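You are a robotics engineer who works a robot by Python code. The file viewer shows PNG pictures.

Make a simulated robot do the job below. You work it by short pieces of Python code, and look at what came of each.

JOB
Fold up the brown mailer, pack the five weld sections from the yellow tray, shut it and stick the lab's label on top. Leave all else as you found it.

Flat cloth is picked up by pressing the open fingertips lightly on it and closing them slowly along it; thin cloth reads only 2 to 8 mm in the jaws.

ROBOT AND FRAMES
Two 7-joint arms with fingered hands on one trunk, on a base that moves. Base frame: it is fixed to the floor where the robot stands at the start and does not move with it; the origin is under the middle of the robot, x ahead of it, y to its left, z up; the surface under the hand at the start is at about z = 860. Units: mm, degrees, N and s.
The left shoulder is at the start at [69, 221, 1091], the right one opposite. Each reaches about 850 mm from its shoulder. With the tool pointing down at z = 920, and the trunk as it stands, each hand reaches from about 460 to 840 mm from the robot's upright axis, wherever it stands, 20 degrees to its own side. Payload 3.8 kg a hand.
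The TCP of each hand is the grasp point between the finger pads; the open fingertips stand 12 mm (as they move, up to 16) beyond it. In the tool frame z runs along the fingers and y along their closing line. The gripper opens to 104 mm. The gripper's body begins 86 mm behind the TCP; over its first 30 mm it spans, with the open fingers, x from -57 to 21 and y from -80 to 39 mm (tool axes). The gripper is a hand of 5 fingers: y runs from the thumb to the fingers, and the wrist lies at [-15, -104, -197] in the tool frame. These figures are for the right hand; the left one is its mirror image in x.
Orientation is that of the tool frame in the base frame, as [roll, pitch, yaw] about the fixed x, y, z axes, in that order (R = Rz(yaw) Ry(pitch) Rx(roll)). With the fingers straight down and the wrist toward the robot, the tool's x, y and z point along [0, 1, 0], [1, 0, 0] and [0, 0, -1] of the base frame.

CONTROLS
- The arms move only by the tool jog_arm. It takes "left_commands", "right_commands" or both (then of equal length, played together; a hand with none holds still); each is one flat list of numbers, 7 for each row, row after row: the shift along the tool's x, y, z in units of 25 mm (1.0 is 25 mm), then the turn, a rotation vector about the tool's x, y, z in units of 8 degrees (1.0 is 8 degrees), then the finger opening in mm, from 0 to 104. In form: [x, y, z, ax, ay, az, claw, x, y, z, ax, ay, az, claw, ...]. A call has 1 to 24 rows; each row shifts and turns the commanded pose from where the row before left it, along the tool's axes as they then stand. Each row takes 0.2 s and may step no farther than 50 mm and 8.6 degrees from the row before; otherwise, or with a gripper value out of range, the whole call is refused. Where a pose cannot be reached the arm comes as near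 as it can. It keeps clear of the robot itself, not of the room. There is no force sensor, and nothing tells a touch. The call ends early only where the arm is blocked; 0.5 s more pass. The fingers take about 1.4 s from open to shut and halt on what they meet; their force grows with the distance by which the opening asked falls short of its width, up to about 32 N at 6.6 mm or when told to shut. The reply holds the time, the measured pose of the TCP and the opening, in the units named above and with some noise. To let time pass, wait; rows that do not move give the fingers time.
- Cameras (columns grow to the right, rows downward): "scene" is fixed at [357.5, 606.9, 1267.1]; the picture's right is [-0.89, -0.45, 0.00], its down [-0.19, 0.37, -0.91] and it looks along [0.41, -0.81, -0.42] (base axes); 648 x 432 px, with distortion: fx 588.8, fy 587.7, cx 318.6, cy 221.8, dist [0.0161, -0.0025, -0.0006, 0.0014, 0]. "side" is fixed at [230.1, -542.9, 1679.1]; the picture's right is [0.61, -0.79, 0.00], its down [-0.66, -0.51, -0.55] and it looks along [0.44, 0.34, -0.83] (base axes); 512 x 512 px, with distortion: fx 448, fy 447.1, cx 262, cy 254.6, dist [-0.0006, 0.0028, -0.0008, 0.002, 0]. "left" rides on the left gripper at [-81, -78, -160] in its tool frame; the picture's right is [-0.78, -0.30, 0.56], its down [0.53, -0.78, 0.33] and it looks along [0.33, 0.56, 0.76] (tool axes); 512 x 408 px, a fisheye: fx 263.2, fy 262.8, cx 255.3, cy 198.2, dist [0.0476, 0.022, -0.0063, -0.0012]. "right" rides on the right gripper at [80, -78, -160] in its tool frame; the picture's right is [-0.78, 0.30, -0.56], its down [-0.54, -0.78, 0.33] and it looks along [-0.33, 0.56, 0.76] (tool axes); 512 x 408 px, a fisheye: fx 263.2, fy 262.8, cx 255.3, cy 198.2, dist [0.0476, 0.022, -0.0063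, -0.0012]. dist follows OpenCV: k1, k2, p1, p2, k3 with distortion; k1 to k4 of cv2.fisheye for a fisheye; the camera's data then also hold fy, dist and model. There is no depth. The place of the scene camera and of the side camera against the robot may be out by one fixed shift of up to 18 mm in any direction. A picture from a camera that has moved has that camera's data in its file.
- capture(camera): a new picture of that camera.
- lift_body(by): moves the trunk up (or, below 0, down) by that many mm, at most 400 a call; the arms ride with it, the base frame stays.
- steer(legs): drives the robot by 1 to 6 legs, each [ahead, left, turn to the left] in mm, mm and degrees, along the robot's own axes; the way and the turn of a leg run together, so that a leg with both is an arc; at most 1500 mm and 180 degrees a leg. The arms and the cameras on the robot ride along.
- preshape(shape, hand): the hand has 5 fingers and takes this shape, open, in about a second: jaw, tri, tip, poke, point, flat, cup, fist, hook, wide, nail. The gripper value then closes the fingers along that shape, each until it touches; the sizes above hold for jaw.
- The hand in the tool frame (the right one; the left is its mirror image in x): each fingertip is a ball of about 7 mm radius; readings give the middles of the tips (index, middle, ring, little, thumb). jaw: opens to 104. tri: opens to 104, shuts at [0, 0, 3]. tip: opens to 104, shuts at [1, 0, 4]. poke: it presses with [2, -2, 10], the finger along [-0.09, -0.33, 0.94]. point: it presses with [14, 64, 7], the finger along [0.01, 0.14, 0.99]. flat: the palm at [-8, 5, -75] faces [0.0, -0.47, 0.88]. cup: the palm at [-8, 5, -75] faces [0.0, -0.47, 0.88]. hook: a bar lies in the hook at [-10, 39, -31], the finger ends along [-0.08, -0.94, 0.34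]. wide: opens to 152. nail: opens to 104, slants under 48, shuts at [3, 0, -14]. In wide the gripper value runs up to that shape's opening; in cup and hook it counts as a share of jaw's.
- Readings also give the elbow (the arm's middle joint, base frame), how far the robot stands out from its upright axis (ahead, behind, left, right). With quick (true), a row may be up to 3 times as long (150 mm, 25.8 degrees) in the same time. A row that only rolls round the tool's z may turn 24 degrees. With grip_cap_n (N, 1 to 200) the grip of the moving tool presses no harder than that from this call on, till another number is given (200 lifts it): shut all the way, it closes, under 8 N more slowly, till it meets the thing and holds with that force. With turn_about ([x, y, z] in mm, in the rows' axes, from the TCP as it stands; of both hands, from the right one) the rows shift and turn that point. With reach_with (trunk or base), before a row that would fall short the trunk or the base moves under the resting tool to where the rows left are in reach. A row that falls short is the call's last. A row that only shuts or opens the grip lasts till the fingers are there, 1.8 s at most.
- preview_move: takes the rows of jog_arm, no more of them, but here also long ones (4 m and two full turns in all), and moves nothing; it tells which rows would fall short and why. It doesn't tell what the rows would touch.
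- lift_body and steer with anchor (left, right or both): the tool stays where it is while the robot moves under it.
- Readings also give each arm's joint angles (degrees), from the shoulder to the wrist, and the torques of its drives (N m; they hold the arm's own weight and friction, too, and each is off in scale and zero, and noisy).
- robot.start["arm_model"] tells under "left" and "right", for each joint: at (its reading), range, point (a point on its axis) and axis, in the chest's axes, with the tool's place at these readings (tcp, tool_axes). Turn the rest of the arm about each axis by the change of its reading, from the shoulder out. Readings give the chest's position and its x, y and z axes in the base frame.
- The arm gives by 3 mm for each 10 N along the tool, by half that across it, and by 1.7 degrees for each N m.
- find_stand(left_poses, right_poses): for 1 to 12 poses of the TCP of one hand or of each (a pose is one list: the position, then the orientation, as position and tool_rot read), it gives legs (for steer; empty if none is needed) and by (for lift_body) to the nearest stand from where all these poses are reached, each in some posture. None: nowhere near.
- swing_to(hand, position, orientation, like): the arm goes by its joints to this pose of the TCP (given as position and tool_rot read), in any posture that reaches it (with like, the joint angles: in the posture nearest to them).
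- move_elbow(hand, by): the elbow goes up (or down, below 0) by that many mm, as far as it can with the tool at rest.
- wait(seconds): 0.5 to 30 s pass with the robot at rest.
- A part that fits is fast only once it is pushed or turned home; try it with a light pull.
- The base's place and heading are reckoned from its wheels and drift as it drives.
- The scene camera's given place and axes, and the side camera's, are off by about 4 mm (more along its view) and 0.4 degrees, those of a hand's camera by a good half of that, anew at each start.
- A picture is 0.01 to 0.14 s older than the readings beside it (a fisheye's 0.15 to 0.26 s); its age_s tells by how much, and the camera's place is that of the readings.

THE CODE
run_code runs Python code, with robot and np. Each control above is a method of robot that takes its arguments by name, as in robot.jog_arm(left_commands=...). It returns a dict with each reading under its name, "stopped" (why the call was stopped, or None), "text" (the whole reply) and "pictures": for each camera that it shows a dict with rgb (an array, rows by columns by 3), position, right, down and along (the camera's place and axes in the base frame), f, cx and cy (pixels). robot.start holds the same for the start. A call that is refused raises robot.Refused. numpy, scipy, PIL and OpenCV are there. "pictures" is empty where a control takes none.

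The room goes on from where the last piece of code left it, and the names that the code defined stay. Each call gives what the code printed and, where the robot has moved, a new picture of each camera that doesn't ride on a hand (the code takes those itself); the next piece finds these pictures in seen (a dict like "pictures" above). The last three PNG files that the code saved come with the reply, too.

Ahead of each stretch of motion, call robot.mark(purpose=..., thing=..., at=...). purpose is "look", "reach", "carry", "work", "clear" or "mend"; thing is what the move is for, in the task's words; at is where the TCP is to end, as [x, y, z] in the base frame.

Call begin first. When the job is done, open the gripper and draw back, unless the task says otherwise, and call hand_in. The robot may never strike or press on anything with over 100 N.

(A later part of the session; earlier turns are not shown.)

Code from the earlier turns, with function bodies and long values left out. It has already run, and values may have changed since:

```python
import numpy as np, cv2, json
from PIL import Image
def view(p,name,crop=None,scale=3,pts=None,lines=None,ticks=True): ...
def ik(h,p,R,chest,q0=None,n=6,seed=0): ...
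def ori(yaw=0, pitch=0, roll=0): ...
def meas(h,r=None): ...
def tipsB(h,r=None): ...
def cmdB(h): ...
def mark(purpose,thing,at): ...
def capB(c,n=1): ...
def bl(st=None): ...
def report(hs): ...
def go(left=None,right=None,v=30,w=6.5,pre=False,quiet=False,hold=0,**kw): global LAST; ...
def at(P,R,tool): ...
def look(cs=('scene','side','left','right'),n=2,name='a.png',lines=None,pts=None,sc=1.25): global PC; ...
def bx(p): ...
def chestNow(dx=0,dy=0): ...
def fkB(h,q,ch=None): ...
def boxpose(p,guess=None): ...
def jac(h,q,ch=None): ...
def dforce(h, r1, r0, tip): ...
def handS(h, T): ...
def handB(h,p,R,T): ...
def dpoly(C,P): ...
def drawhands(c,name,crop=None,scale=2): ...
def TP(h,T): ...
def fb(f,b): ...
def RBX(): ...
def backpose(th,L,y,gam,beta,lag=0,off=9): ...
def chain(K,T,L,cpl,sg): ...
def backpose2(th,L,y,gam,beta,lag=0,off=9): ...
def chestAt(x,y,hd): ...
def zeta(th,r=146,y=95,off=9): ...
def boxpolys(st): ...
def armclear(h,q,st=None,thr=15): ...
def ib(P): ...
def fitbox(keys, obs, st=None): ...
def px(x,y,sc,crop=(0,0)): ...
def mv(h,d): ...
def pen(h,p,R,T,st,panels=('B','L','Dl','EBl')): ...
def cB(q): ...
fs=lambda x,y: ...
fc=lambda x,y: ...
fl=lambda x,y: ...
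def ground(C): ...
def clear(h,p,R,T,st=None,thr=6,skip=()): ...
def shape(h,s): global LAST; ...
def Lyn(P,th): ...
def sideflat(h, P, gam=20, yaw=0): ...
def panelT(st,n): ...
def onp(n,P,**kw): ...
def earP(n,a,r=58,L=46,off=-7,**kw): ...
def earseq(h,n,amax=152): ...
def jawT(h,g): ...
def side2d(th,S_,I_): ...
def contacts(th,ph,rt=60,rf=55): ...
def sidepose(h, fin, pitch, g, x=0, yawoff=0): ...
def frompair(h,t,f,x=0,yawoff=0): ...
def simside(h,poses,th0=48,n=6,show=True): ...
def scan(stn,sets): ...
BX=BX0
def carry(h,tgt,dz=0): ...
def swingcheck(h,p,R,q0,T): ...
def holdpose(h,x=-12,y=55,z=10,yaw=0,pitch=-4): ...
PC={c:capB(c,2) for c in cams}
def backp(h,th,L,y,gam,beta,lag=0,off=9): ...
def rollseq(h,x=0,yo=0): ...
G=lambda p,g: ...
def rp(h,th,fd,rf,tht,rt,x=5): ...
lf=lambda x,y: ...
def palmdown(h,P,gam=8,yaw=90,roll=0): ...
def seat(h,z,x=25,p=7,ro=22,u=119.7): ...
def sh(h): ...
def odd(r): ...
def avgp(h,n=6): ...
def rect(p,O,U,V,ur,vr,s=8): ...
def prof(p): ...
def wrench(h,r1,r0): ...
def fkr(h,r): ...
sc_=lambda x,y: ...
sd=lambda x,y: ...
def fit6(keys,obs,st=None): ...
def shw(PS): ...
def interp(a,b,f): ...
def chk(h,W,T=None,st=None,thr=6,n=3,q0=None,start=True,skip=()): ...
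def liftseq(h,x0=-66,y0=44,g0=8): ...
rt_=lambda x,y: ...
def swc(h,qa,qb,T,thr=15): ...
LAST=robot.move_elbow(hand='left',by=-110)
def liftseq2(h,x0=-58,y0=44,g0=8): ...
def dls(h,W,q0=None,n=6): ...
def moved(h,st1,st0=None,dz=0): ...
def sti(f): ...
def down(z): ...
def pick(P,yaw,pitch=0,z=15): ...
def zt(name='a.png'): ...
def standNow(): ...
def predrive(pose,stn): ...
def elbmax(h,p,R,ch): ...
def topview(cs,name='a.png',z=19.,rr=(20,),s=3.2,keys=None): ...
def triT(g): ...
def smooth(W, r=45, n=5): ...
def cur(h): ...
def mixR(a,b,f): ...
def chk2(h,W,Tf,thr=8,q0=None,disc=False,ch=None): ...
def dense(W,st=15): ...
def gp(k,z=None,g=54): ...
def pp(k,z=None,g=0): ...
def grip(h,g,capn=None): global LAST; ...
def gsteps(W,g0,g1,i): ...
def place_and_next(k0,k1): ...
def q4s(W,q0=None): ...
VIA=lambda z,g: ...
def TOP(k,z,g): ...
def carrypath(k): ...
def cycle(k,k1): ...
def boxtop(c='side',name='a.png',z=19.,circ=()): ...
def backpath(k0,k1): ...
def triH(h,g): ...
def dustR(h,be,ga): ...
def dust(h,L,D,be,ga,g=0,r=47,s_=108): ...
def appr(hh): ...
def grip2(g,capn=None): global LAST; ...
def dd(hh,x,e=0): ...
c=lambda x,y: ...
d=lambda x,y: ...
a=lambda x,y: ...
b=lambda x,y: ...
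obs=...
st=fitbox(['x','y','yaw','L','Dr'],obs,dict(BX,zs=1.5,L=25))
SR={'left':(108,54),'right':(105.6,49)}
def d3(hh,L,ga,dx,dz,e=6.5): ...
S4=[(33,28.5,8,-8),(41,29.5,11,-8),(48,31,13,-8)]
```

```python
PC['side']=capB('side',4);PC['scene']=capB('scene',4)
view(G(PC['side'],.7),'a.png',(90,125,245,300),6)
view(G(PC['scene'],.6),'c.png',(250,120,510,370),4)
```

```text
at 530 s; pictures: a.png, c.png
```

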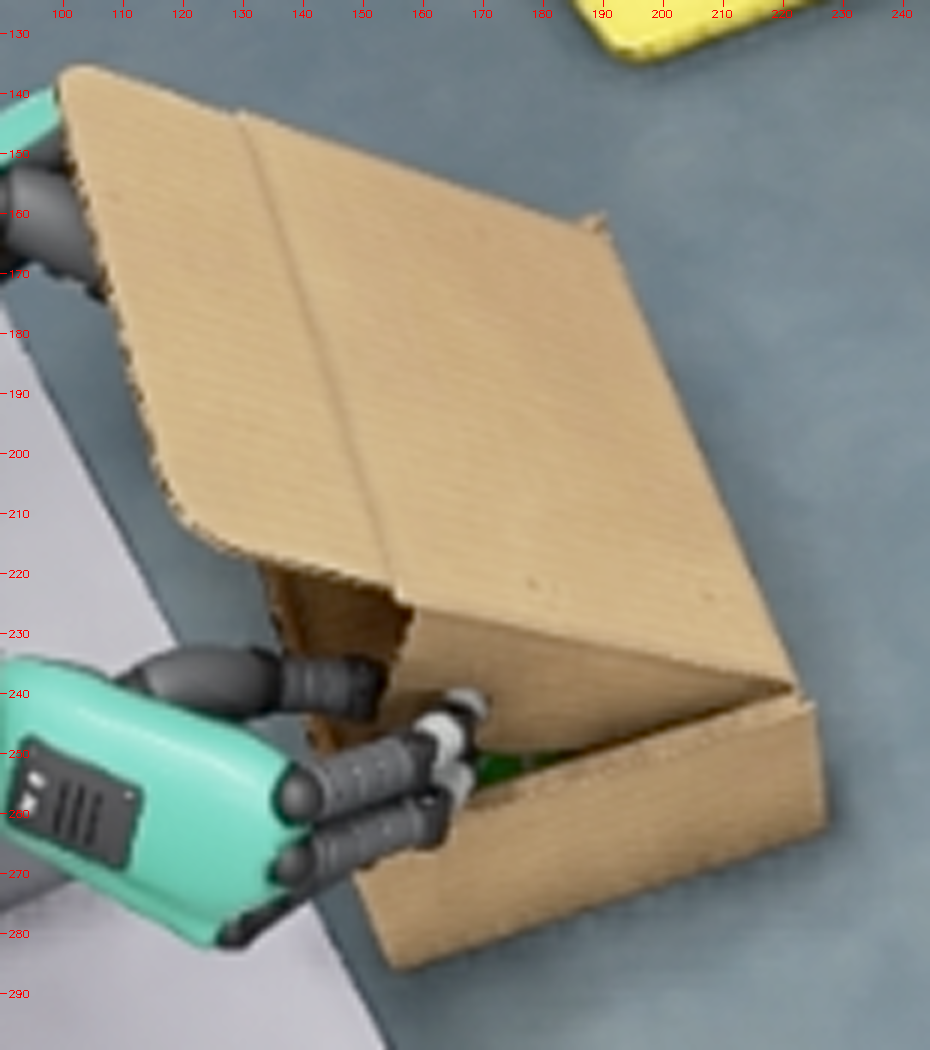

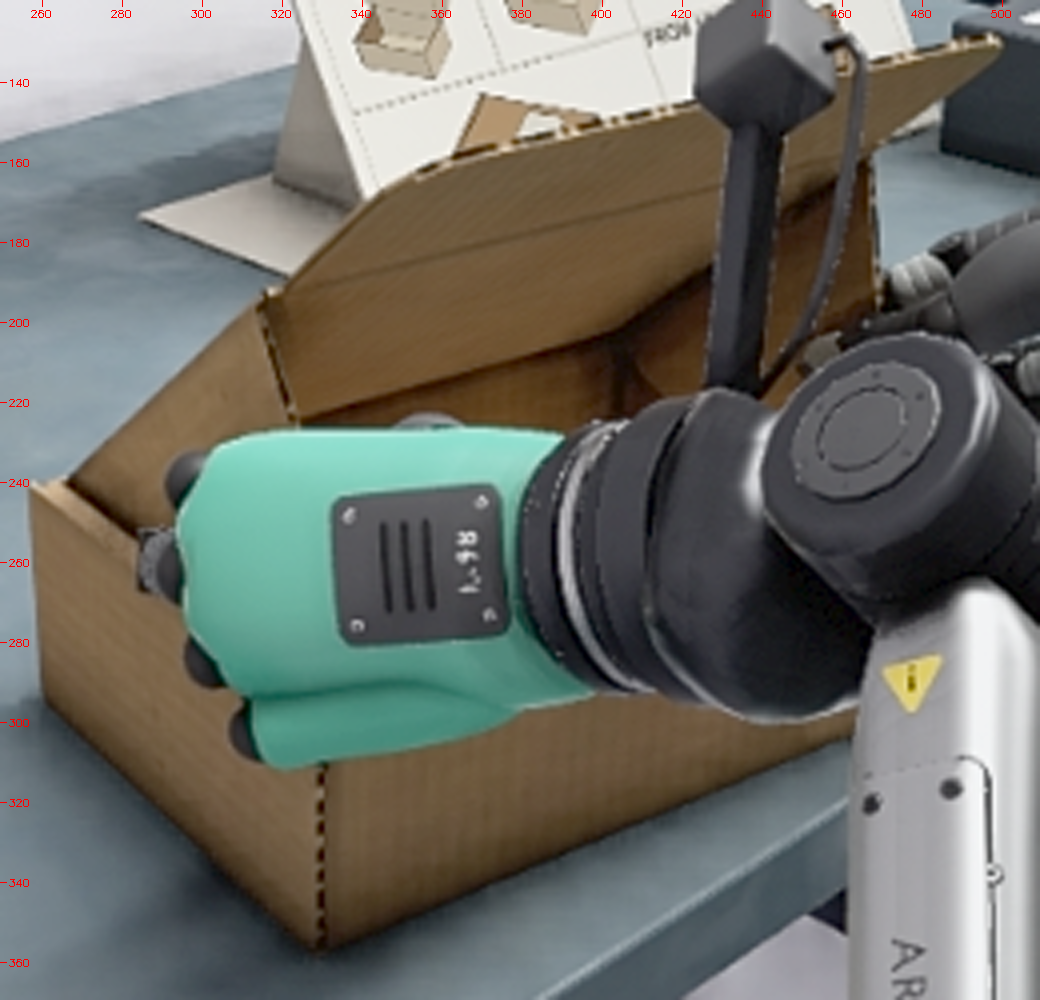

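```python
a=lambda x,y:px(x,y,4,(250,120));b=lambda x,y:px(x,y,6,(90,125))
obs=[('side',b(395,968),'Or',0),('side',b(828,826),'Or',3),('side',b(815,710),'Or',2),('side',b(603,215),'Ol',2),('side',b(398,602),'L',1),('side',b(242,112),'L',2),
('scene',a(320,952),'Ol',0),('scene',a(29,486),'Ol',2),('scene',a(44,698),'Ol',3),('scene',a(268,290),'L',2)]
st=fitbox(['x','y','yaw','L'],obs,dict(BX,zs=1.5,L=48))
BX.update({k:st[k] for k in('x','y','yaw','L')},Dl=90,Dr=90,T=0)
def tuck(L,T,pitch,g,r=60,y=0,press=0,h='left'):
    R=RBX()@ori(0,pitch);P=onp('T',(310+r,y,1.5-9+press),L=L,T=T);return at(bx(P),R,triH(h,g)[4]),R,g
def rel(hh):
    s=1 if hh=='left' else -1;p,R=cmdB(hh);pm=meas(hh)[0];p1=pm+RBX()@np.array([-1,s*2.,0])
    return [(p1,R,32),(p1-R[:,2]*62+RBX()@np.array([-8,0,-8]),R,32)]
RL,RR=rel('left'),rel('right')
t0=tuck(BX['L'],0,12,104,press=-18)
via=(bx((-150,130,235)),interp(RL[1],t0,.45)[1],104);via2=(bx((-45,35,292)),interp(RL[1],t0,.9)[1],104)
WL=[RL[0]]+smooth([RL[0],RL[1],(via[0],via[1],60),via2,t0],r=[25,60,40])
rw=(bx((-150,-235,170)),RBX()@ori(25,25),32)
WR=[RR[0]]+smooth([RR[0],RR[1],(bx((-135,-185,165)),interp(RR[1],rw,.5)[1],32),rw],r=[25,30])
chk2('left',dense(WL),lambda g:triH('left',g),thr=12);chk2('right',dense(WR),lambda g:triH('right',g),thr=12)
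q=None
for L,T,pi,g in((48,0,12,104),(48,20,8,104),(48,45,2,104),(49,65,0,96),(50,85,7,84),(52,108,21,70),(58,108,26,70),(65,106,31,70)):
    p,R,_=tuck(L,T,pi,g);e,q=ik('left',p,R,chestNow(),np.array([45,35,-35,100,40,-80,50.]),n=1)
    print(L,T,round(e),q.round().astype(int).tolist(),ib(p+triH('left',g)@R.T)[[1,4]].round().tolist(),clear('left',p,R,triH('left',g),dict(BX,L=L,T=T),12))
```

```text
{'x': -65.8, 'y': -5.5, 'yaw': -6.9, 'L': 49.1} res [ 0.1  0.2 -0.3  0.4 -0.6 -0.7  0.1  0.6  1.8 -0.4  0.7  0.1 -0.1  0.5
  1.6  0.6  0.7  0.2 -1.4  1.4]
e0 elbow y 396 [76, 10, -47, 90, 24, -96, 45] {'index3/Dl': (7.0, 0), 'middle3/Dl': (11.0, 0), 'thumb3/Dl': (10.0, 1)}
e20 elbow y 477 [140, 101, -135, 141, 53, -38, 35] {'index3/Dr': (6.0, 0), 'middle3/Dr': (10.0, 0), 'ring2/Dr': (12.0, 0), 'thumb3/Dr': (11.0, 1)}
48 0 0 [76, 13, -50, 93, 26, -95, 48] [[42.0, 9.0, 253.0], [-73.0, -0.0, 229.0]] thumb3/T:-0
48 20 0 [76, 14, -52, 94, 29, -97, 50] [[29.0, 9.0, 229.0], [-87.0, -0.0, 213.0]] thumb3/T:-0
48 45 0 [76, 15, -54, 92, 34, -97, 51] [[22.0, 9.0, 191.0], [-95.0, 0.0, 188.0]] thumb3/T:-0
49 65 0 [74, 15, -55, 92, 35, -96, 51] [[15.0, 9.0, 163.0], [-95.0, -0.0, 164.0]] thumb3/T:-1 ring2/T:9 ring2/L:9 index3/L:12
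50 85 0 [69, 18, -57, 98, 27, -92, 54] [[10.0, 9.0, 153.0], [-87.0, -0.0, 142.0]] ring2/T:-5 ring2/L:-5 thumb3/T:-1 ring3/T:3 index3/L:3 middle3/L:3 little2/T:5 little2/L:5 ring3/L:5 ring1/L:7 little1/L:8 little1/T:8 little3/T:8 little3/L:8 ring1/T:9
52 108 0 [61, 21, -58, 105, 9, -84, 58] [[8.0, 9.0, 150.0], [-71.0, -0.0, 121.0]] ring2/T:-8 ring2/L:-7 little2/T:-4 little2/L:-4 ring3/T:-2 thumb3/T:-1 little1/L:1 little1/T:1 little3/T:2 index3/L:3 little3/L:3 ring1/L:3 middle3/L:3 ring3/L:4 ring1/T:8
58 108 0 [58, 23, -61, 109, 2, -81, 61] [[2.0, 9.0, 141.0], [-74.0, -0.0, 105.0]] ring2/T:-8 ring2/L:-7 little2/T:-5 little2/L:-5 ring3/T:-3 thumb3/T:-1 little3/T:1 little1/L:1 little1/T:1 index3/L:2 little3/L:2 middle3/L:2 ring1/L:3 ring3/L:3 ring1/T:8
65 106 0 [56, 25, -65, 111, -5, -78, 67] [[-5.0, 9.0, 129.0], [-78.0, 0.0, 87.0]] ring2/T:-8 ring2/L:-7 little2/L:-5 little2/T:-5 ring3/T:-3 thumb3/T:-1 index3/L:0 middle3/L:0 little3/T:1 little1/L:1 little1/T:1 little3/L:2 ring1/L:3 thumb3/F:3 ring3/L:3 ring1/T:8
at 530 s; pictures: none, as the robot has not moved
```

```python
def tuck(L,T,pitch,g,r=60,y=0,press=0,h='left'):
    R=RBX()@ori(0,pitch);P=onp('T',(310+r,y,1.5-9+press),L=L,T=T);return at(bx(P),R,jawT(h,g)[4]),R,g
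def tuck2(L,T,a=55,r=60,gap=0,press=0,y=0):
    # thumb on the tuck flap, middle finger on the lid a mm behind the tuck crease
    t=onp('T',(310+r,y,1.5-9+press),L=L,T=T);f=onp('L',(310-a,y,1.5-8.5-gap),L=L);d=f-t;dist=np.hypot(d[0],d[2])
    g=np.interp(dist,[np.linalg.norm((jawT('left',x)[1]-jawT('left',x)[4])[1:]) for x in range(0,105,8)],list(range(0,105,8)))
    v=(jawT('left',g)[1]-jawT('left',g)[4]);pi=np.degrees(np.arctan2(d[2],d[0])+np.arctan2(v[2],v[1]))
    R=RBX()@ori(0,pi);return at(bx(t),R,jawT('left',g)[4]),R,float(g)
for L,T,a_,gap in((49,45,45,18),(49,65,50,5),(50,85,55,0),(52,108,60,0),(58,108,60,0),(65,106,60,0)):
    p,R,g=tuck2(L,T,a_,gap=gap);e,q=ik('left',p,R,chestNow(),np.array([45,35,-35,100,40,-80,50.]),n=1)
    print(L,T,round(e),q.round().astype(int).tolist(),'g',round(g),'pitch',round(np.degrees(np.arcsin(R[2,1]))),ib(p+jawT('left',g)@R.T)[[1,4]].round().tolist(),clear('left',p,R,jawT('left',g),dict(BX,L=L,T=T),9))
rw=(bx((-75,-262,180)),RBX()@ori(15,25),32)
WR=[RR[0]]+smooth([RR[0],RR[1],(bx((-112,-190,172)),interp(RR[1],rw,.4)[1],32),rw],r=[25,30])
chk2('right',dense(WR),lambda g:triH('right',g),thr=12)
t0=tuck(BX['L'],0,10,104,press=-20)
WL=[RL[0]]+smooth([RL[0],RL[1],(via[0],via[1],60),via2,t0],r=[25,60,40])
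chk2('left',dense(WL),lambda g:triH('left',g),thr=14);print(clear('left',*t0[:2],jawT('left',104),None,25))
go(left=WL,right=WR,pre=True)
```

```text
49 45 0 [81, 15, -58, 85, 45, -97, 51] g 99 pitch -6 [[15.0, 11.0, 171.0], [-97.0, 0.0, 185.0]] thumb3/T:-1
49 65 0 [78, 17, -60, 90, 40, -94, 54] g 92 pitch -2 [[10.0, 11.0, 158.0], [-95.0, -0.0, 164.0]] thumb3/T:-1 middle3/L:5 index3/L:5 ring3/L:9
50 85 0 [70, 18, -57, 97, 28, -92, 54] g 83 pitch 6 [[9.0, 11.0, 150.0], [-87.0, -0.0, 142.0]] thumb3/T:-1 middle3/L:-0 index3/L:0 ring3/L:3
52 108 0 [61, 20, -57, 104, 11, -85, 56] g 71 pitch 19 [[11.0, 11.0, 144.0], [-71.0, -0.0, 121.0]] thumb3/T:-1 index3/L:-0 middle3/L:0 ring3/L:3
58 108 0 [58, 22, -60, 108, 4, -81, 61] g 71 pitch 25 [[5.0, 11.0, 137.0], [-74.0, -0.0, 105.0]] thumb3/T:-1 index3/L:-0 middle3/L:0 ring3/L:3
65 106 0 [55, 24, -63, 110, -6, -78, 65] g 72 pitch 31 [[-2.0, 11.0, 127.0], [-78.0, 0.0, 87.0]] thumb3/T:-1 index3/L:-0 middle3/L:-0 thumb3/F:3 ring3/L:3
e0 elbow y 471 [24, 78, -15, 128, 47, -47, 41] {'index3/Dr': (6.0, 0), 'middle3/Dr': (10.0, 0), 'ring2/Dr': (12.0, 0), 'thumb3/Dr': (11.0, 1)}
e0 elbow y 396 [77, 9, -47, 88, 25, -96, 44] {'index3/Dl': (7.0, 0), 'middle3/Dl': (11.0, 0), 'thumb3/Dl': (10.0, 1)}
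thumb3/T:20
22 rows; every row is in reach
left fingertips at the last pose, as now bent (base frame): [[601.0, -10.0, 1111.0], [607.0, 5.0, 1111.0], [600.0, 29.0, 1178.0], [603.0, 41.0, 1182.0], [591.0, 5.0, 1109.0]]
right fingertips at the last pose, as now bent (base frame): [[416.0, -189.0, 1041.0], [409.0, -202.0, 1040.0], [370.0, -208.0, 1098.0], [363.0, -219.0, 1101.0], [398.0, -191.0, 1034.0]]
at 530 s; pictures: scene, side
```

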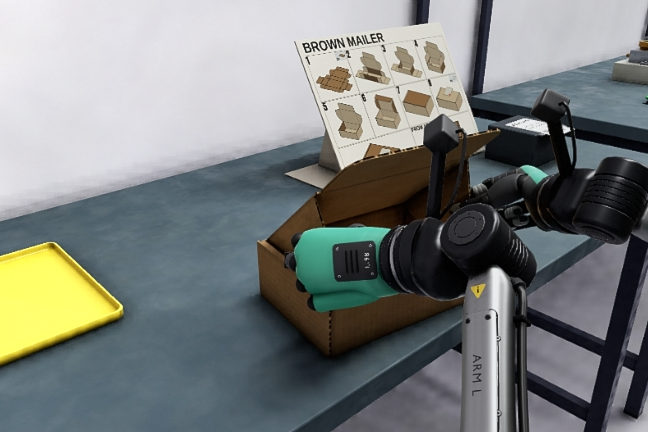

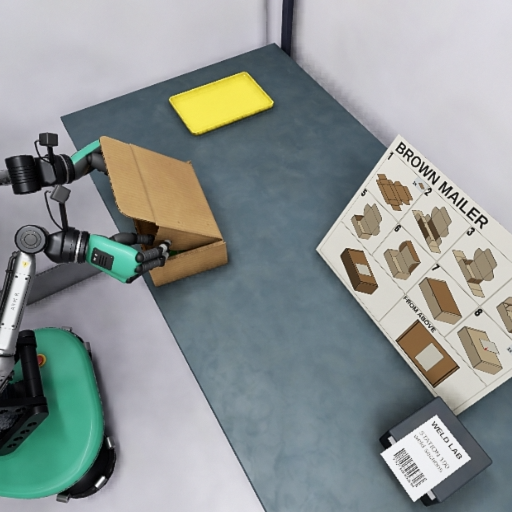

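```python
mark('clear','lid flaps of the mailer',RL[0][0])
go(left=[(RL[0][0],RL[0][1],0)],right=[(RR[0][0],RR[0][1],0)],v=5,quiet=True)
grip2(32);report(['left','right'])
look(lines=bl())
```

```text
left pos [-92.1 110.5 110.4] err [ 1.5  0.9 -0.6] [ 0.  -0.   0.2] grip 32.3 q [ 25  21 -35 118 -22 -78 121] elb [-500.  336.   62.]
   tips [[-73.6, 126.6, 114.5], [-81.2, 131.3, 101.4], [-147.1, 136.1, 118.1], [-157.6, 141.4, 111.3], [-102.3, 88.5, 108.9]]
right pos [-115.9 -108.9  116.7] err [0.5 0.9 0.7] [ 0.1 -0.1 -0.2] grip 31.4 q [ 26  18 -37 118 -28 -85 124] elb [-535. -265.   62.]
   tips [[-101.3, -127.5, 122.6], [-110.6, -130.5, 106.4], [-175.7, -120.4, 123.0], [-187.2, -123.4, 116.2], [-121.2, -85.6, 114.9]]
at 534 s; pictures: scene, side, a.png
```

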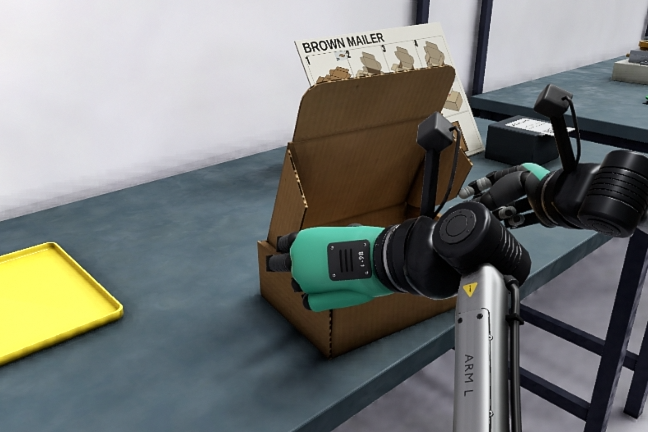

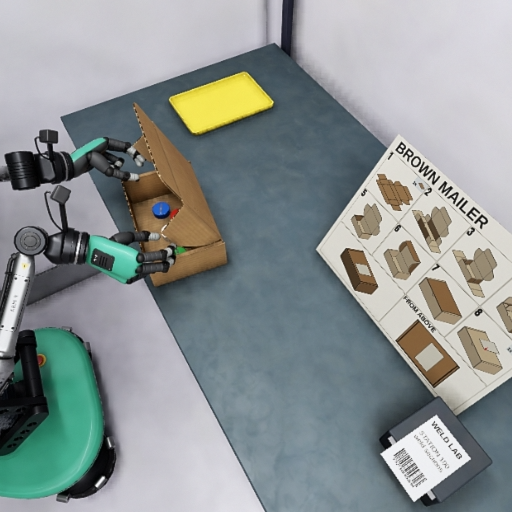

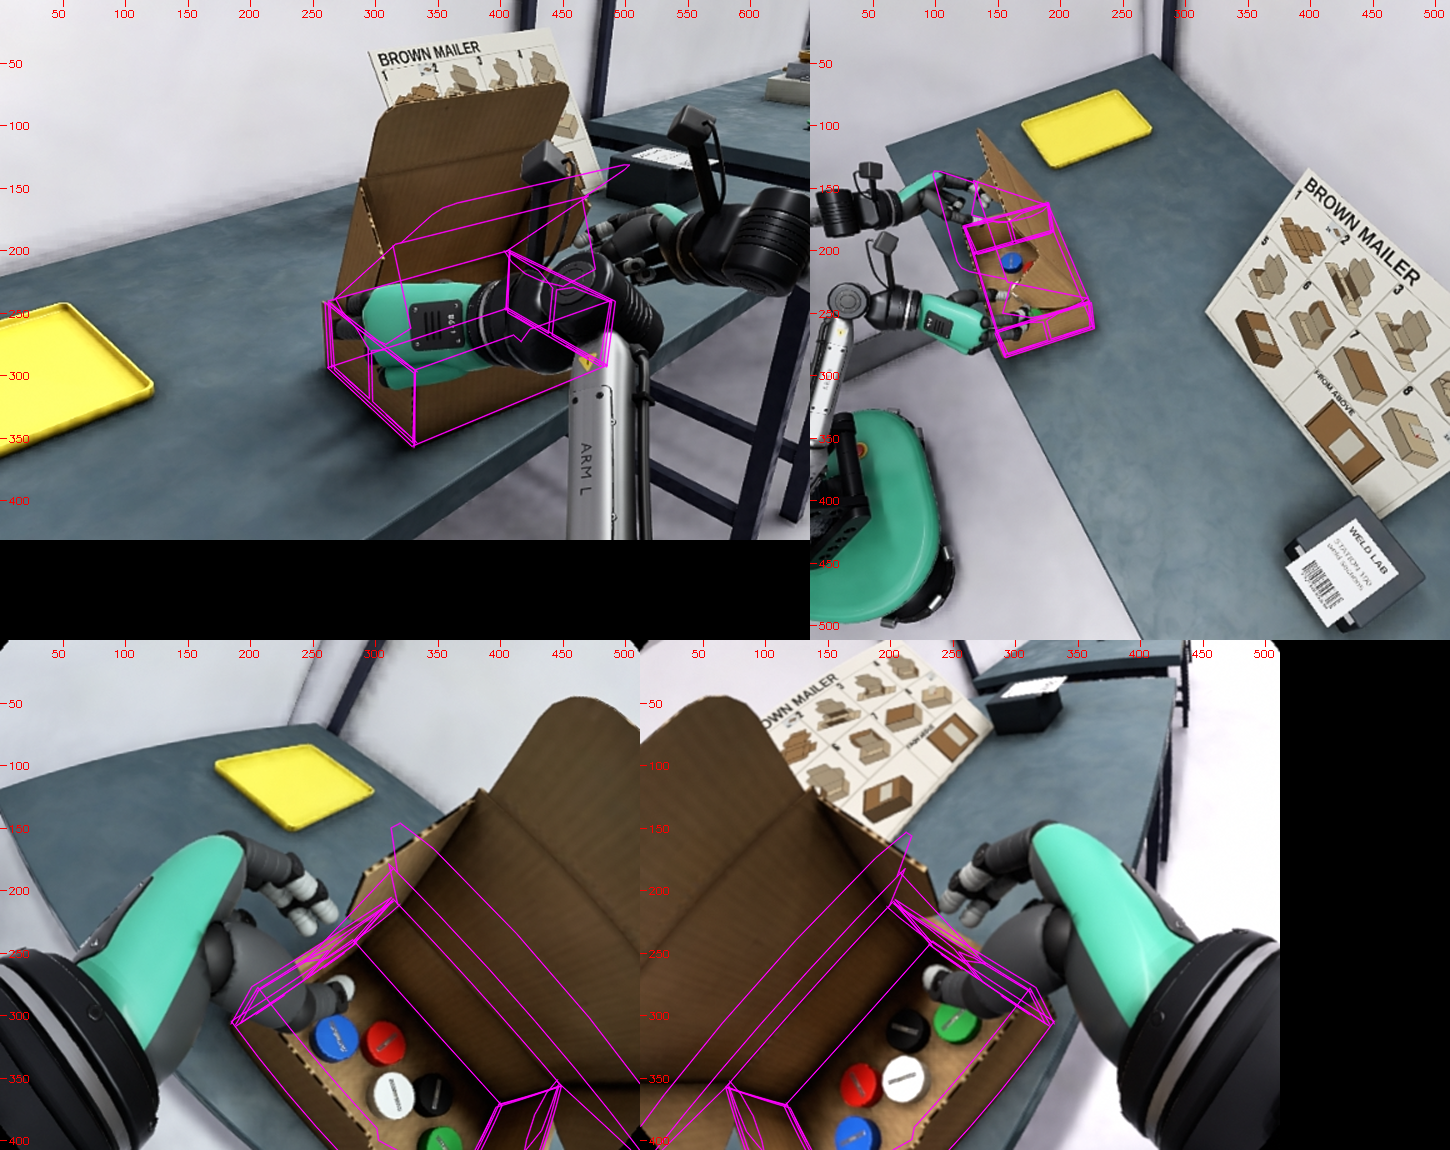

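```python
PC['side']=capB('side',6);PC['scene']=capB('scene',6);PC['left']=capB('left',4);PC['right']=capB('right',4)
view(G(PC['side'],.7),'a.png',(110,95,245,300),6)
view(G(PC['scene'],.6),'c.png',(245,60,480,330),4)
Image.fromarray(np.concatenate([view(G(PC['left'],.55),None,(220,100,400,300),4.2),view(G(PC['right'],.55),None,(115,100,295,300),4.2)],1)).save('b.png')
```

```text
at 534 s; pictures: a.png, c.png, b.png
```

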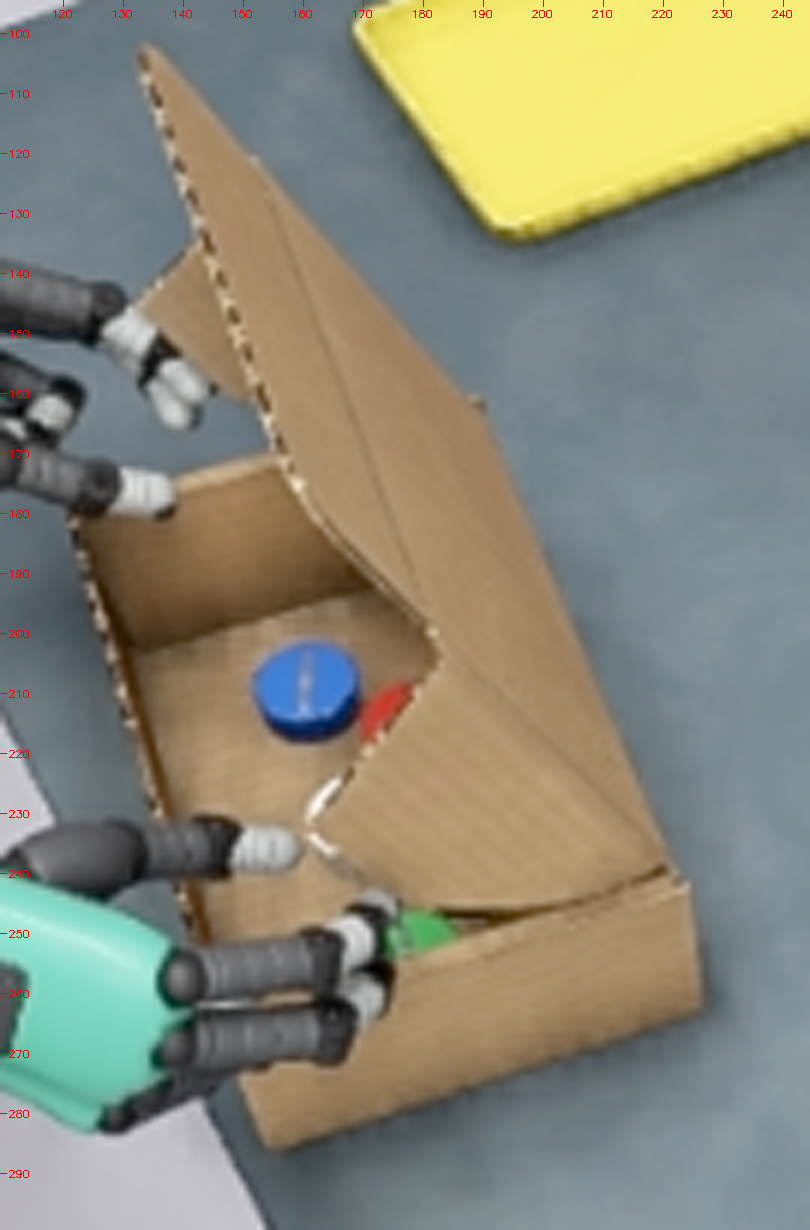

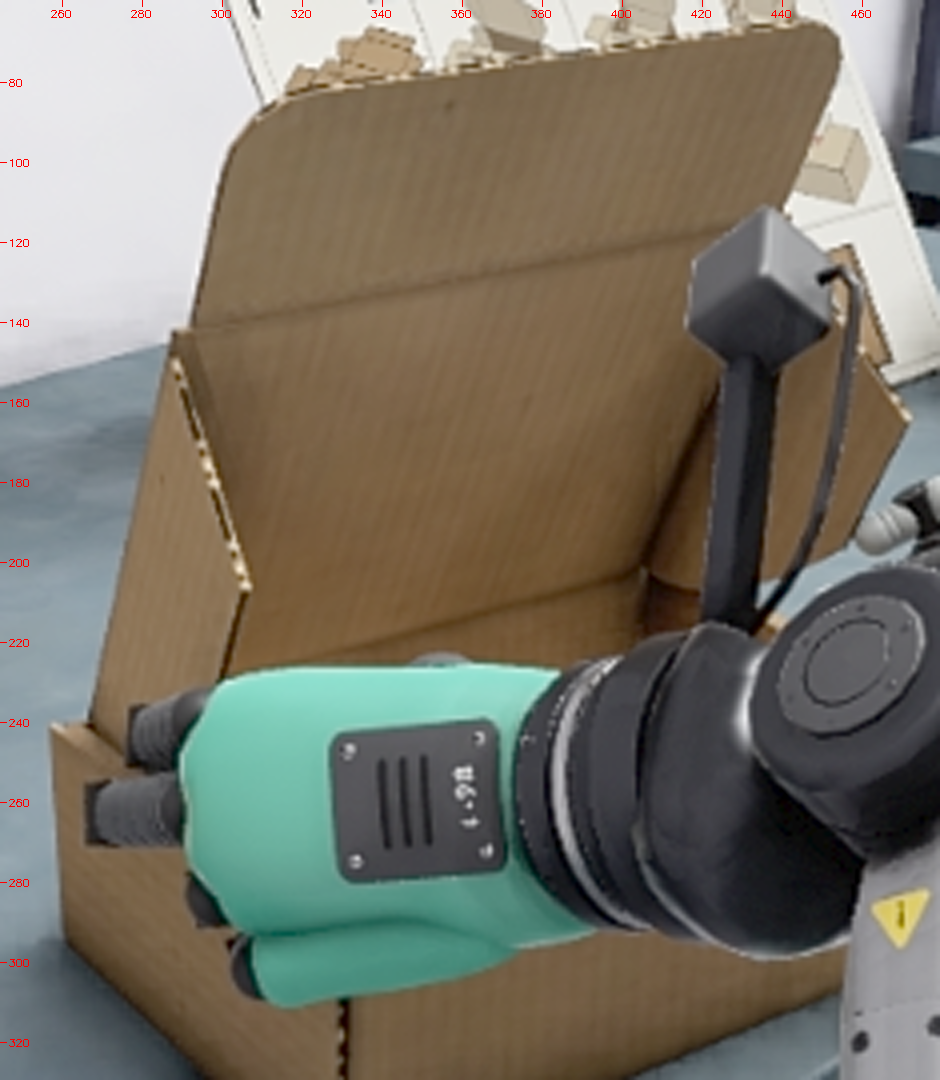

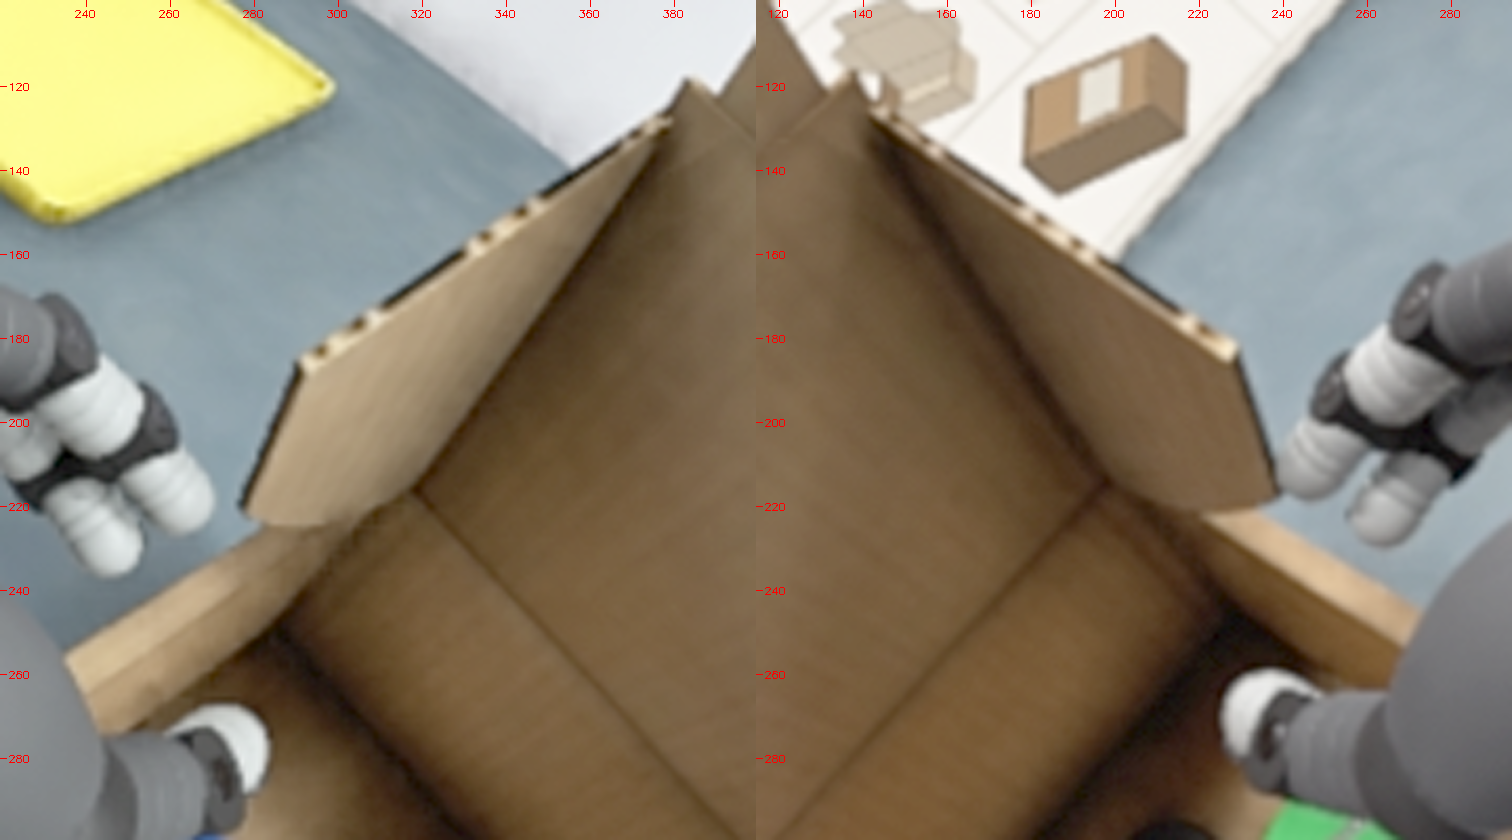

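```python
a=lambda x,y:px(x,y,4,(245,60));b=lambda x,y:px(x,y,6,(110,95))
obs=[('side',b(272,1150),'Or',0),('side',b(704,1008),'Or',3),('side',b(690,888),'Or',2),('side',b(482,398),'Ol',2),('side',b(442,650),'L',1),('side',b(255,158),'L',2),('side',b(307,828),'Dr',5),('side',b(396,892),'Dr',4),
('scene',a(52,727),'Ol',2),('scene',a(66,940),'Ol',3),('scene',a(175,332),'L',2),('scene',a(246,590),'Dl',5),('scene',a(908,418),'Dr',5),('scene',a(500,60),'T',(3,4))]
st=fitbox(['x','y','yaw','L','Dl','Dr','T'],obs,dict(BX,zs=1.5,L=22))
BX.update({k:st[k] for k in('x','y','yaw','L','Dl','Dr','T')})
def bstop(x=100,y=-40,z=45,pi=35,yw=90,g=0): return bx((x,y,z)),RBX()@ori(yw,pi),g
for kw in(dict(),dict(pi=45,z=50),dict(pi=25,z=40),dict(pi=40,yw=94,x=97)):
    p,R,g=bstop(**kw);print(kw,clear('right',p,R,triH('right',0),None,14))
    for stn in((-575,30,-7),(-560,20,0),(-580,20,5)):
        ch=chestAt(*stn);e,q=ik('right',p,R,ch,np.array([50,30,-30,60,50,-50,40.]),n=1);print('   ',stn,round(e),q.round().astype(int).tolist(),[x.round().tolist() for x in(fkB('right',q,ch)[2][3],fkB('right',q,ch)[2][5])])
# wall contact curve
for T in(10,20,30,45,60,70,80,88,95,100):
    for L in np.arange(90,50,-.25):
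        u=np.linalg.inv(panelT(dict(BX,L=L,T=T),'T'))@np.array([-80,50,79.5,1])
        if u[2]>3 or u[0]>383: break
    print(T,L,round(u[0]-310),end=' | ')
```

```text
{'x': -67.1, 'y': -5.1, 'yaw': -7.3, 'L': 23.3, 'Dl': 82.8, 'Dr': 83.7, 'T': -2.0} res [-0.4 -0.1 -0.5  0.5 -0.7  0.1  0.1  0.3 -0.4 -1.3  0.4  0.2  0.7 -0.6
  1.5  0.8  1.3  0.5  0.6 -0.2 -0.7  0.8  0.   0.  -0.6  0.9 -0. ]
{} index2/B:2 index2/L:2 index1/L:3 index1/B:3 index3/B:3 thumb1/L:6 thumb1/B:6 thumb1/Dr:9 thumb2/B:10 thumb3/B:11 palm/L:12 index3/L:12 palm/Dr:13 thumb1/EBr:13 thumb1/Ir:13
    (-575, 30, -7) 0 [64, 12, -40, 37, 111, -77, -89] [[-310.0, -267.0, 188.0], [17.0, -257.0, 147.0]]
    (-560, 20, 0) 0 [53, 27, -36, 60, 113, -71, -81] [[-307.0, -315.0, 153.0], [17.0, -257.0, 147.0]]
    (-580, 20, 5) 0 [52, 32, -36, 60, 116, -70, -82] [[-307.0, -317.0, 160.0], [17.0, -257.0, 147.0]]
{'pi': 45, 'z': 50} index2/L:2 index2/B:2 index3/B:3 index1/L:5 thumb1/B:5 thumb1/L:5 thumb1/Dr:5 index3/L:7 index1/B:7 thumb1/Or:7 thumb1/EBr:7 thumb1/Ir:9 palm/L:10 palm/Dr:10 thumb2/B:10 thumb3/B:11
    (-575, 30, -7) 0 [64, 8, -29, 28, 111, -83, -97] [[-306.0, -250.0, 187.0], [15.0, -271.0, 115.0]]
    (-560, 20, 0) 0 [50, 24, -31, 56, 119, -74, -88] [[-312.0, -305.0, 142.0], [15.0, -271.0, 115.0]]
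    (-580, 20, 5) 0 [47, 25, -22, 55, 115, -76, -87] [[-313.0, -293.0, 137.0], [15.0, -271.0, 115.0]]
{'pi': 25, 'z': 40} index1/B:0 index1/L:0 index2/B:1 index2/L:1 index3/B:3 thumb1/L:6 thumb1/B:6 thumb2/B:10 thumb3/B:11 palm/L:12 thumb2/L:13
    (-575, 30, -7) 0 [65, 12, -42, 42, 102, -76, -81] [[-308.0, -268.0, 192.0], [19.0, -236.0, 175.0]]
    (-560, 20, 0) 0 [55, 26, -38, 63, 102, -72, -72] [[-301.0, -313.0, 161.0], [19.0, -236.0, 175.0]]
    (-580, 20, 5) 0 [55, 32, -38, 63, 106, -70, -73] [[-300.0, -316.0, 169.0], [19.0, -236.0, 175.0]]
{'pi': 40, 'yw': 94, 'x': 97} index2/B:-2 index2/L:-1 index3/B:-1 index1/L:-0 index1/B:1 thumb1/L:7 thumb1/B:7 thumb1/Dr:8 index3/L:9 thumb2/B:9 thumb3/B:9 thumb1/EBr:10 palm/L:10 thumb1/Or:11 thumb1/Ir:11 palm/Dr:12
    (-575, 30, -7) 0 [72, 4, -33, 15, 109, -87, -102] [[-287.0, -232.0, 223.0], [27.0, -264.0, 129.0]]
    (-560, 20, 0) 0 [54, 24, -35, 53, 117, -77, -88] [[-299.0, -301.0, 155.0], [27.0, -264.0, 129.0]]
    (-580, 20, 5) 0 [53, 27, -31, 52, 117, -78, -88] [[-300.0, -297.0, 156.0], [27.0, -264.0, 129.0]]
10 89.25 6 | 20 89.0 7 | 30 88.25 8 | 45 87.25 10 | 60 85.75 14 | 70 83.75 19 | 80 80.0 29 | 88 74.5 43 | 95 66.75 64 | 100 63.25 73 |
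at 534 s; pictures: none, as the robot has not moved
```

```python
STN=(-575,20,2);ch=chestAt(*STN);YT=-28
TS=[(24,0,64,10),(36,1,64,10),(50,3,63,11),(65,6,61,12),(78,9,59,14),(86.5,15,58,17),(87.5,30,56,23),(86.5,45,55,28),(85,60,54,32),(82,72,53,33),(77,83,52,33),(70,92,51,32),(63,100,50,30),(59,107,49,28),(64,105,49,30),(69,102,49,33)]
def tk(L,T,r,pi,g=104,**kw): return tuck(L,T,pi,g,r,YT,**kw)
q=np.array([70,15,-45,95,25,-95,45.])
for x in TS:
    p,R,g=tk(*x);e,q=ik('left',p,R,ch,q,n=1);print(x,round(e),q.round().astype(int).tolist(),ib(p+jawT('left',g)@R.T)[[1,4]].round().tolist(),clear('left',p,R,jawT('left',g),dict(BX,L=x[0],T=x[1],Dl=90,Dr=90),8))
t0=tk(*TS[0]);Lpost=(t0[0]+RBX()@np.array([10,0,42]),t0[1]);Lpre=predrive(Lpost,STN)
Rpost=bstop(108,-215,55,35,84)[:2];Rpre=predrive(Rpost,STN);print(ib(Lpost[0]),ib(Lpre[0]),ib(Rpre[0]))
def retreat(hh):
    p,R=cmdB(hh);s=1 if hh=='left' else -1;return (p+RBX()@np.array([-48,s*16,22]),R,32)
rl,rr=retreat('left'),retreat('right')
WL=smooth([cur('left'),rl,(bx((-118,112,255)),interp(rl,(*Lpre,0),.5)[1],32),(bx((-70,0,338)),interp(rl,(*Lpre,0),.92)[1],32),(*Lpre,32)],r=[25,60,40])
WR=smooth([cur('right'),rr,(bx((-85,-205,135)),interp(rr,(*Rpre,0),.35)[1],32),(bx((-30,-255,85)),interp(rr,(*Rpre,0),.8)[1],32),(*Rpre,32)],r=[25,45,30])
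chk2('left',dense(WL),lambda g:triH('left',g),thr=20);chk2('right',dense(WR),lambda g:triH('right',g),thr=20)
for f in np.linspace(0,1,5):
    for hh,a_,b_ in(('left',Lpre,Lpost),('right',Rpre,Rpost)):
        p,R=interp((*a_,0),(*b_,0),f);t=clear(hh,p,R,jawT(hh,104) if hh=='left' else triH(hh,32),None,30)
        if t: print(f,hh,t)
go(left=WL,right=WR,pre=True)
```

```text
(24, 0, 64, 10) 0 [87, 4, -54, 88, 34, -99, 51] [[115.0, -17.0, 300.0], [-1.0, -28.0, 282.0]] thumb3/T:-0
(36, 1, 64, 10) 0 [83, 7, -55, 99, 33, -103, 56] [[74.0, -17.0, 279.0], [-42.0, -28.0, 260.0]] thumb3/T:-1
(50, 3, 63, 11) 0 [77, 11, -58, 111, 30, -106, 61] [[33.0, -17.0, 244.0], [-83.0, -28.0, 224.0]] thumb3/T:-1
(65, 6, 61, 12) 0 [71, 15, -64, 120, 25, -106, 66] [[1.0, -17.0, 196.0], [-114.0, -28.0, 173.0]] thumb3/T:-1
(78, 9, 59, 14) 0 [66, 18, -70, 124, 18, -103, 71] [[-15.0, -17.0, 151.0], [-129.0, -28.0, 124.0]] thumb3/T:-1
(86.5, 15, 58, 17) 0 [63, 21, -76, 125, 10, -99, 74] [[-19.0, -17.0, 120.0], [-132.0, -28.0, 87.0]] thumb3/T:-0
(87.5, 30, 56, 23) 0 [62, 22, -81, 126, 1, -96, 77] [[-19.0, -17.0, 113.0], [-128.0, -28.0, 69.0]] thumb3/T:-1
(86.5, 45, 55, 28) 0 [62, 23, -84, 126, -6, -94, 80] [[-16.0, -17.0, 114.0], [-121.0, -28.0, 60.0]] thumb3/T:-0
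(85, 60, 54, 32) 0 [62, 24, -87, 125, -11, -92, 81] [[-11.0, -17.0, 115.0], [-112.0, -28.0, 55.0]] thumb3/T:-1
(82, 72, 53, 33) 0 [62, 23, -86, 124, -12, -91, 81] [[-4.0, -17.0, 120.0], [-104.0, -28.0, 58.0]] thumb3/T:-0
(77, 83, 52, 33) 0 [63, 23, -85, 124, -10, -91, 80] [[3.0, -17.0, 131.0], [-96.0, -28.0, 69.0]] thumb3/T:-0
(70, 92, 51, 32) 0 [65, 22, -82, 124, -6, -92, 78] [[12.0, -17.0, 148.0], [-89.0, -28.0, 87.0]] thumb3/T:-1 thumb3/F:3
(63, 100, 50, 30) 0 [67, 21, -79, 122, 0, -92, 76] [[22.0, -17.0, 162.0], [-81.0, -28.0, 105.0]] thumb3/T:-1
(59, 107, 49, 28) 0 [68, 21, -77, 121, 4, -92, 74] [[32.0, -17.0, 167.0], [-73.0, -28.0, 114.0]] thumb3/T:-1
(64, 105, 49, 30) 0 [67, 21, -79, 122, -1, -91, 76] [[26.0, -17.0, 158.0], [-77.0, -28.0, 101.0]] thumb3/T:-1
(69, 102, 49, 33) 0 [65, 22, -82, 123, -6, -90, 78] [[19.0, -17.0, 150.0], [-80.0, -28.0, 88.0]] thumb3/F:-1 thumb3/T:-0
[ 65.92738309 -28.         336.07125527] [-39.44627922 -81.54034623 336.07125527] [ -16.18170518 -271.79771058   55.        ]
e0 elbow y 383 [89, -2, -47, 81, 30, -102, 44] {}
e0 elbow y 455 [56, 47, -43, 53, -47, 78, 89] {}
0.75 left thumb3/T:27
1.0 left thumb3/T:30
25 rows; every row is in reach
left fingertips at the last pose, as now bent (base frame): [[543.0, -73.0, 1196.0], [552.0, -60.0, 1197.0], [530.0, -23.0, 1250.0], [535.0, -13.0, 1256.0], [510.0, -39.0, 1189.0]]
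right fingertips at the last pose, as now bent (base frame): [[458.0, -207.0, 925.0], [471.0, -219.0, 926.0], [444.0, -273.0, 957.0], [449.0, -285.0, 962.0], [438.0, -242.0, 899.0]]
at 534 s; pictures: scene, side
```

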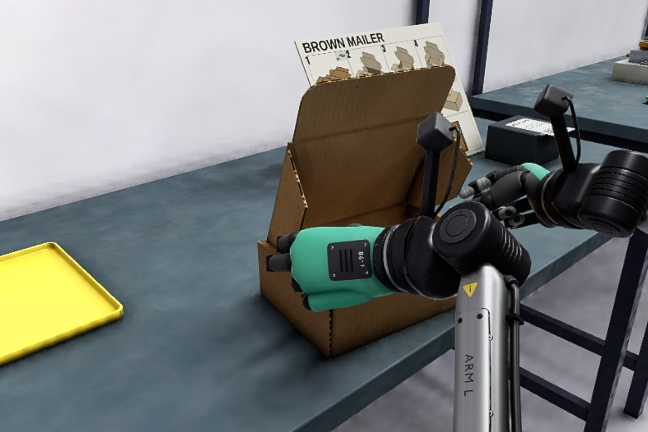

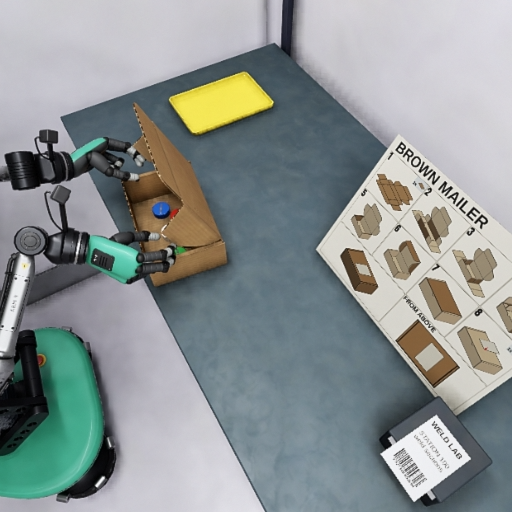

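```python
def qpath(hh,W,st=25):
    q=np.array(LAST[hh+'_joint angles'],float)
    for w in dense(W,st):
        e,q=ik(hh,w[0],w[1],chestNow(),q,n=1);print(round(e),q.round().astype(int).tolist(),ib(w[0]).round().tolist())
qpath('right',[cur('right')]+WR,60)
```

```text
0 [26, 18, -37, 118, -28, -85, 124] [-36.0, -110.0, 116.0]
0 [23, 19, -37, 124, -28, -88, 122] [-62.0, -119.0, 128.0]
0 [22, 21, -36, 127, -28, -89, 122] [-71.0, -124.0, 132.0]
0 [20, 24, -35, 130, -27, -87, 121] [-78.0, -130.0, 135.0]
0 [17, 28, -33, 132, -25, -82, 119] [-82.0, -140.0, 137.0]
0 [14, 34, -30, 134, -21, -74, 117] [-84.0, -151.0, 137.0]
0 [9, 41, -24, 135, -17, -63, 115] [-84.0, -166.0, 136.0]
0 [3, 52, -18, 134, -13, -46, 115] [-83.0, -184.0, 134.0]
0 [-2, 62, -12, 129, -12, -28, 115] [-78.0, -201.0, 129.0]
0 [-1, 67, -11, 121, -14, -9, 114] [-69.0, -217.0, 121.0]
0 [8, 69, -18, 110, -18, 10, 112] [-58.0, -230.0, 110.0]
0 [17, 67, -24, 101, -23, 22, 111] [-48.0, -238.0, 102.0]
0 [26, 64, -29, 91, -29, 35, 109] [-40.0, -246.0, 93.0]
0 [34, 59, -33, 81, -35, 48, 105] [-32.0, -254.0, 83.0]
0 [43, 55, -36, 71, -40, 61, 100] [-25.0, -262.0, 73.0]
0 [51, 49, -40, 59, -45, 73, 93] [-19.0, -268.0, 61.0]
0 [55, 47, -42, 53, -48, 78, 89] [-16.0, -272.0, 55.0]
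at 534 s; pictures: none, as the robot has not moved
```

```python
mark('reach','tuck flap of the lid',Lpre[0])
ok=go(left=WL,right=WR,v=30)
if ok: shape('left','jaw')
look(lines=bl())
```

```text
left pos [-118.7  -81.7  336.8] err [-2.1 -0.7  0.7] [-0.1  0.   0.3] grip 32.3 q [ 98   6 -60  81  45 -95  53] elb [-327.  237.  350.]
   tips [[-97.1, -93.9, 336.8], [-93.8, -78.5, 337.7], [-129.7, -54.1, 390.3], [-129.1, -42.0, 396.5], [-141.3, -76.8, 329.4]]
right pos [-117.9 -272.3   56.2] err [-0.2  0.3  1.2] [ 0.3 -0.3 -0.1] grip 30.5 q [ 54  45 -38  52 -51  79  90] elb [-490. -389.  192.]
   tips [[-119.2, -249.5, 66.2], [-102.2, -256.2, 65.9], [-106.1, -316.4, 97.0], [-96.3, -324.5, 102.1], [-123.2, -289.3, 40.2]]
at 541 s; pictures: scene, side, a.png
```

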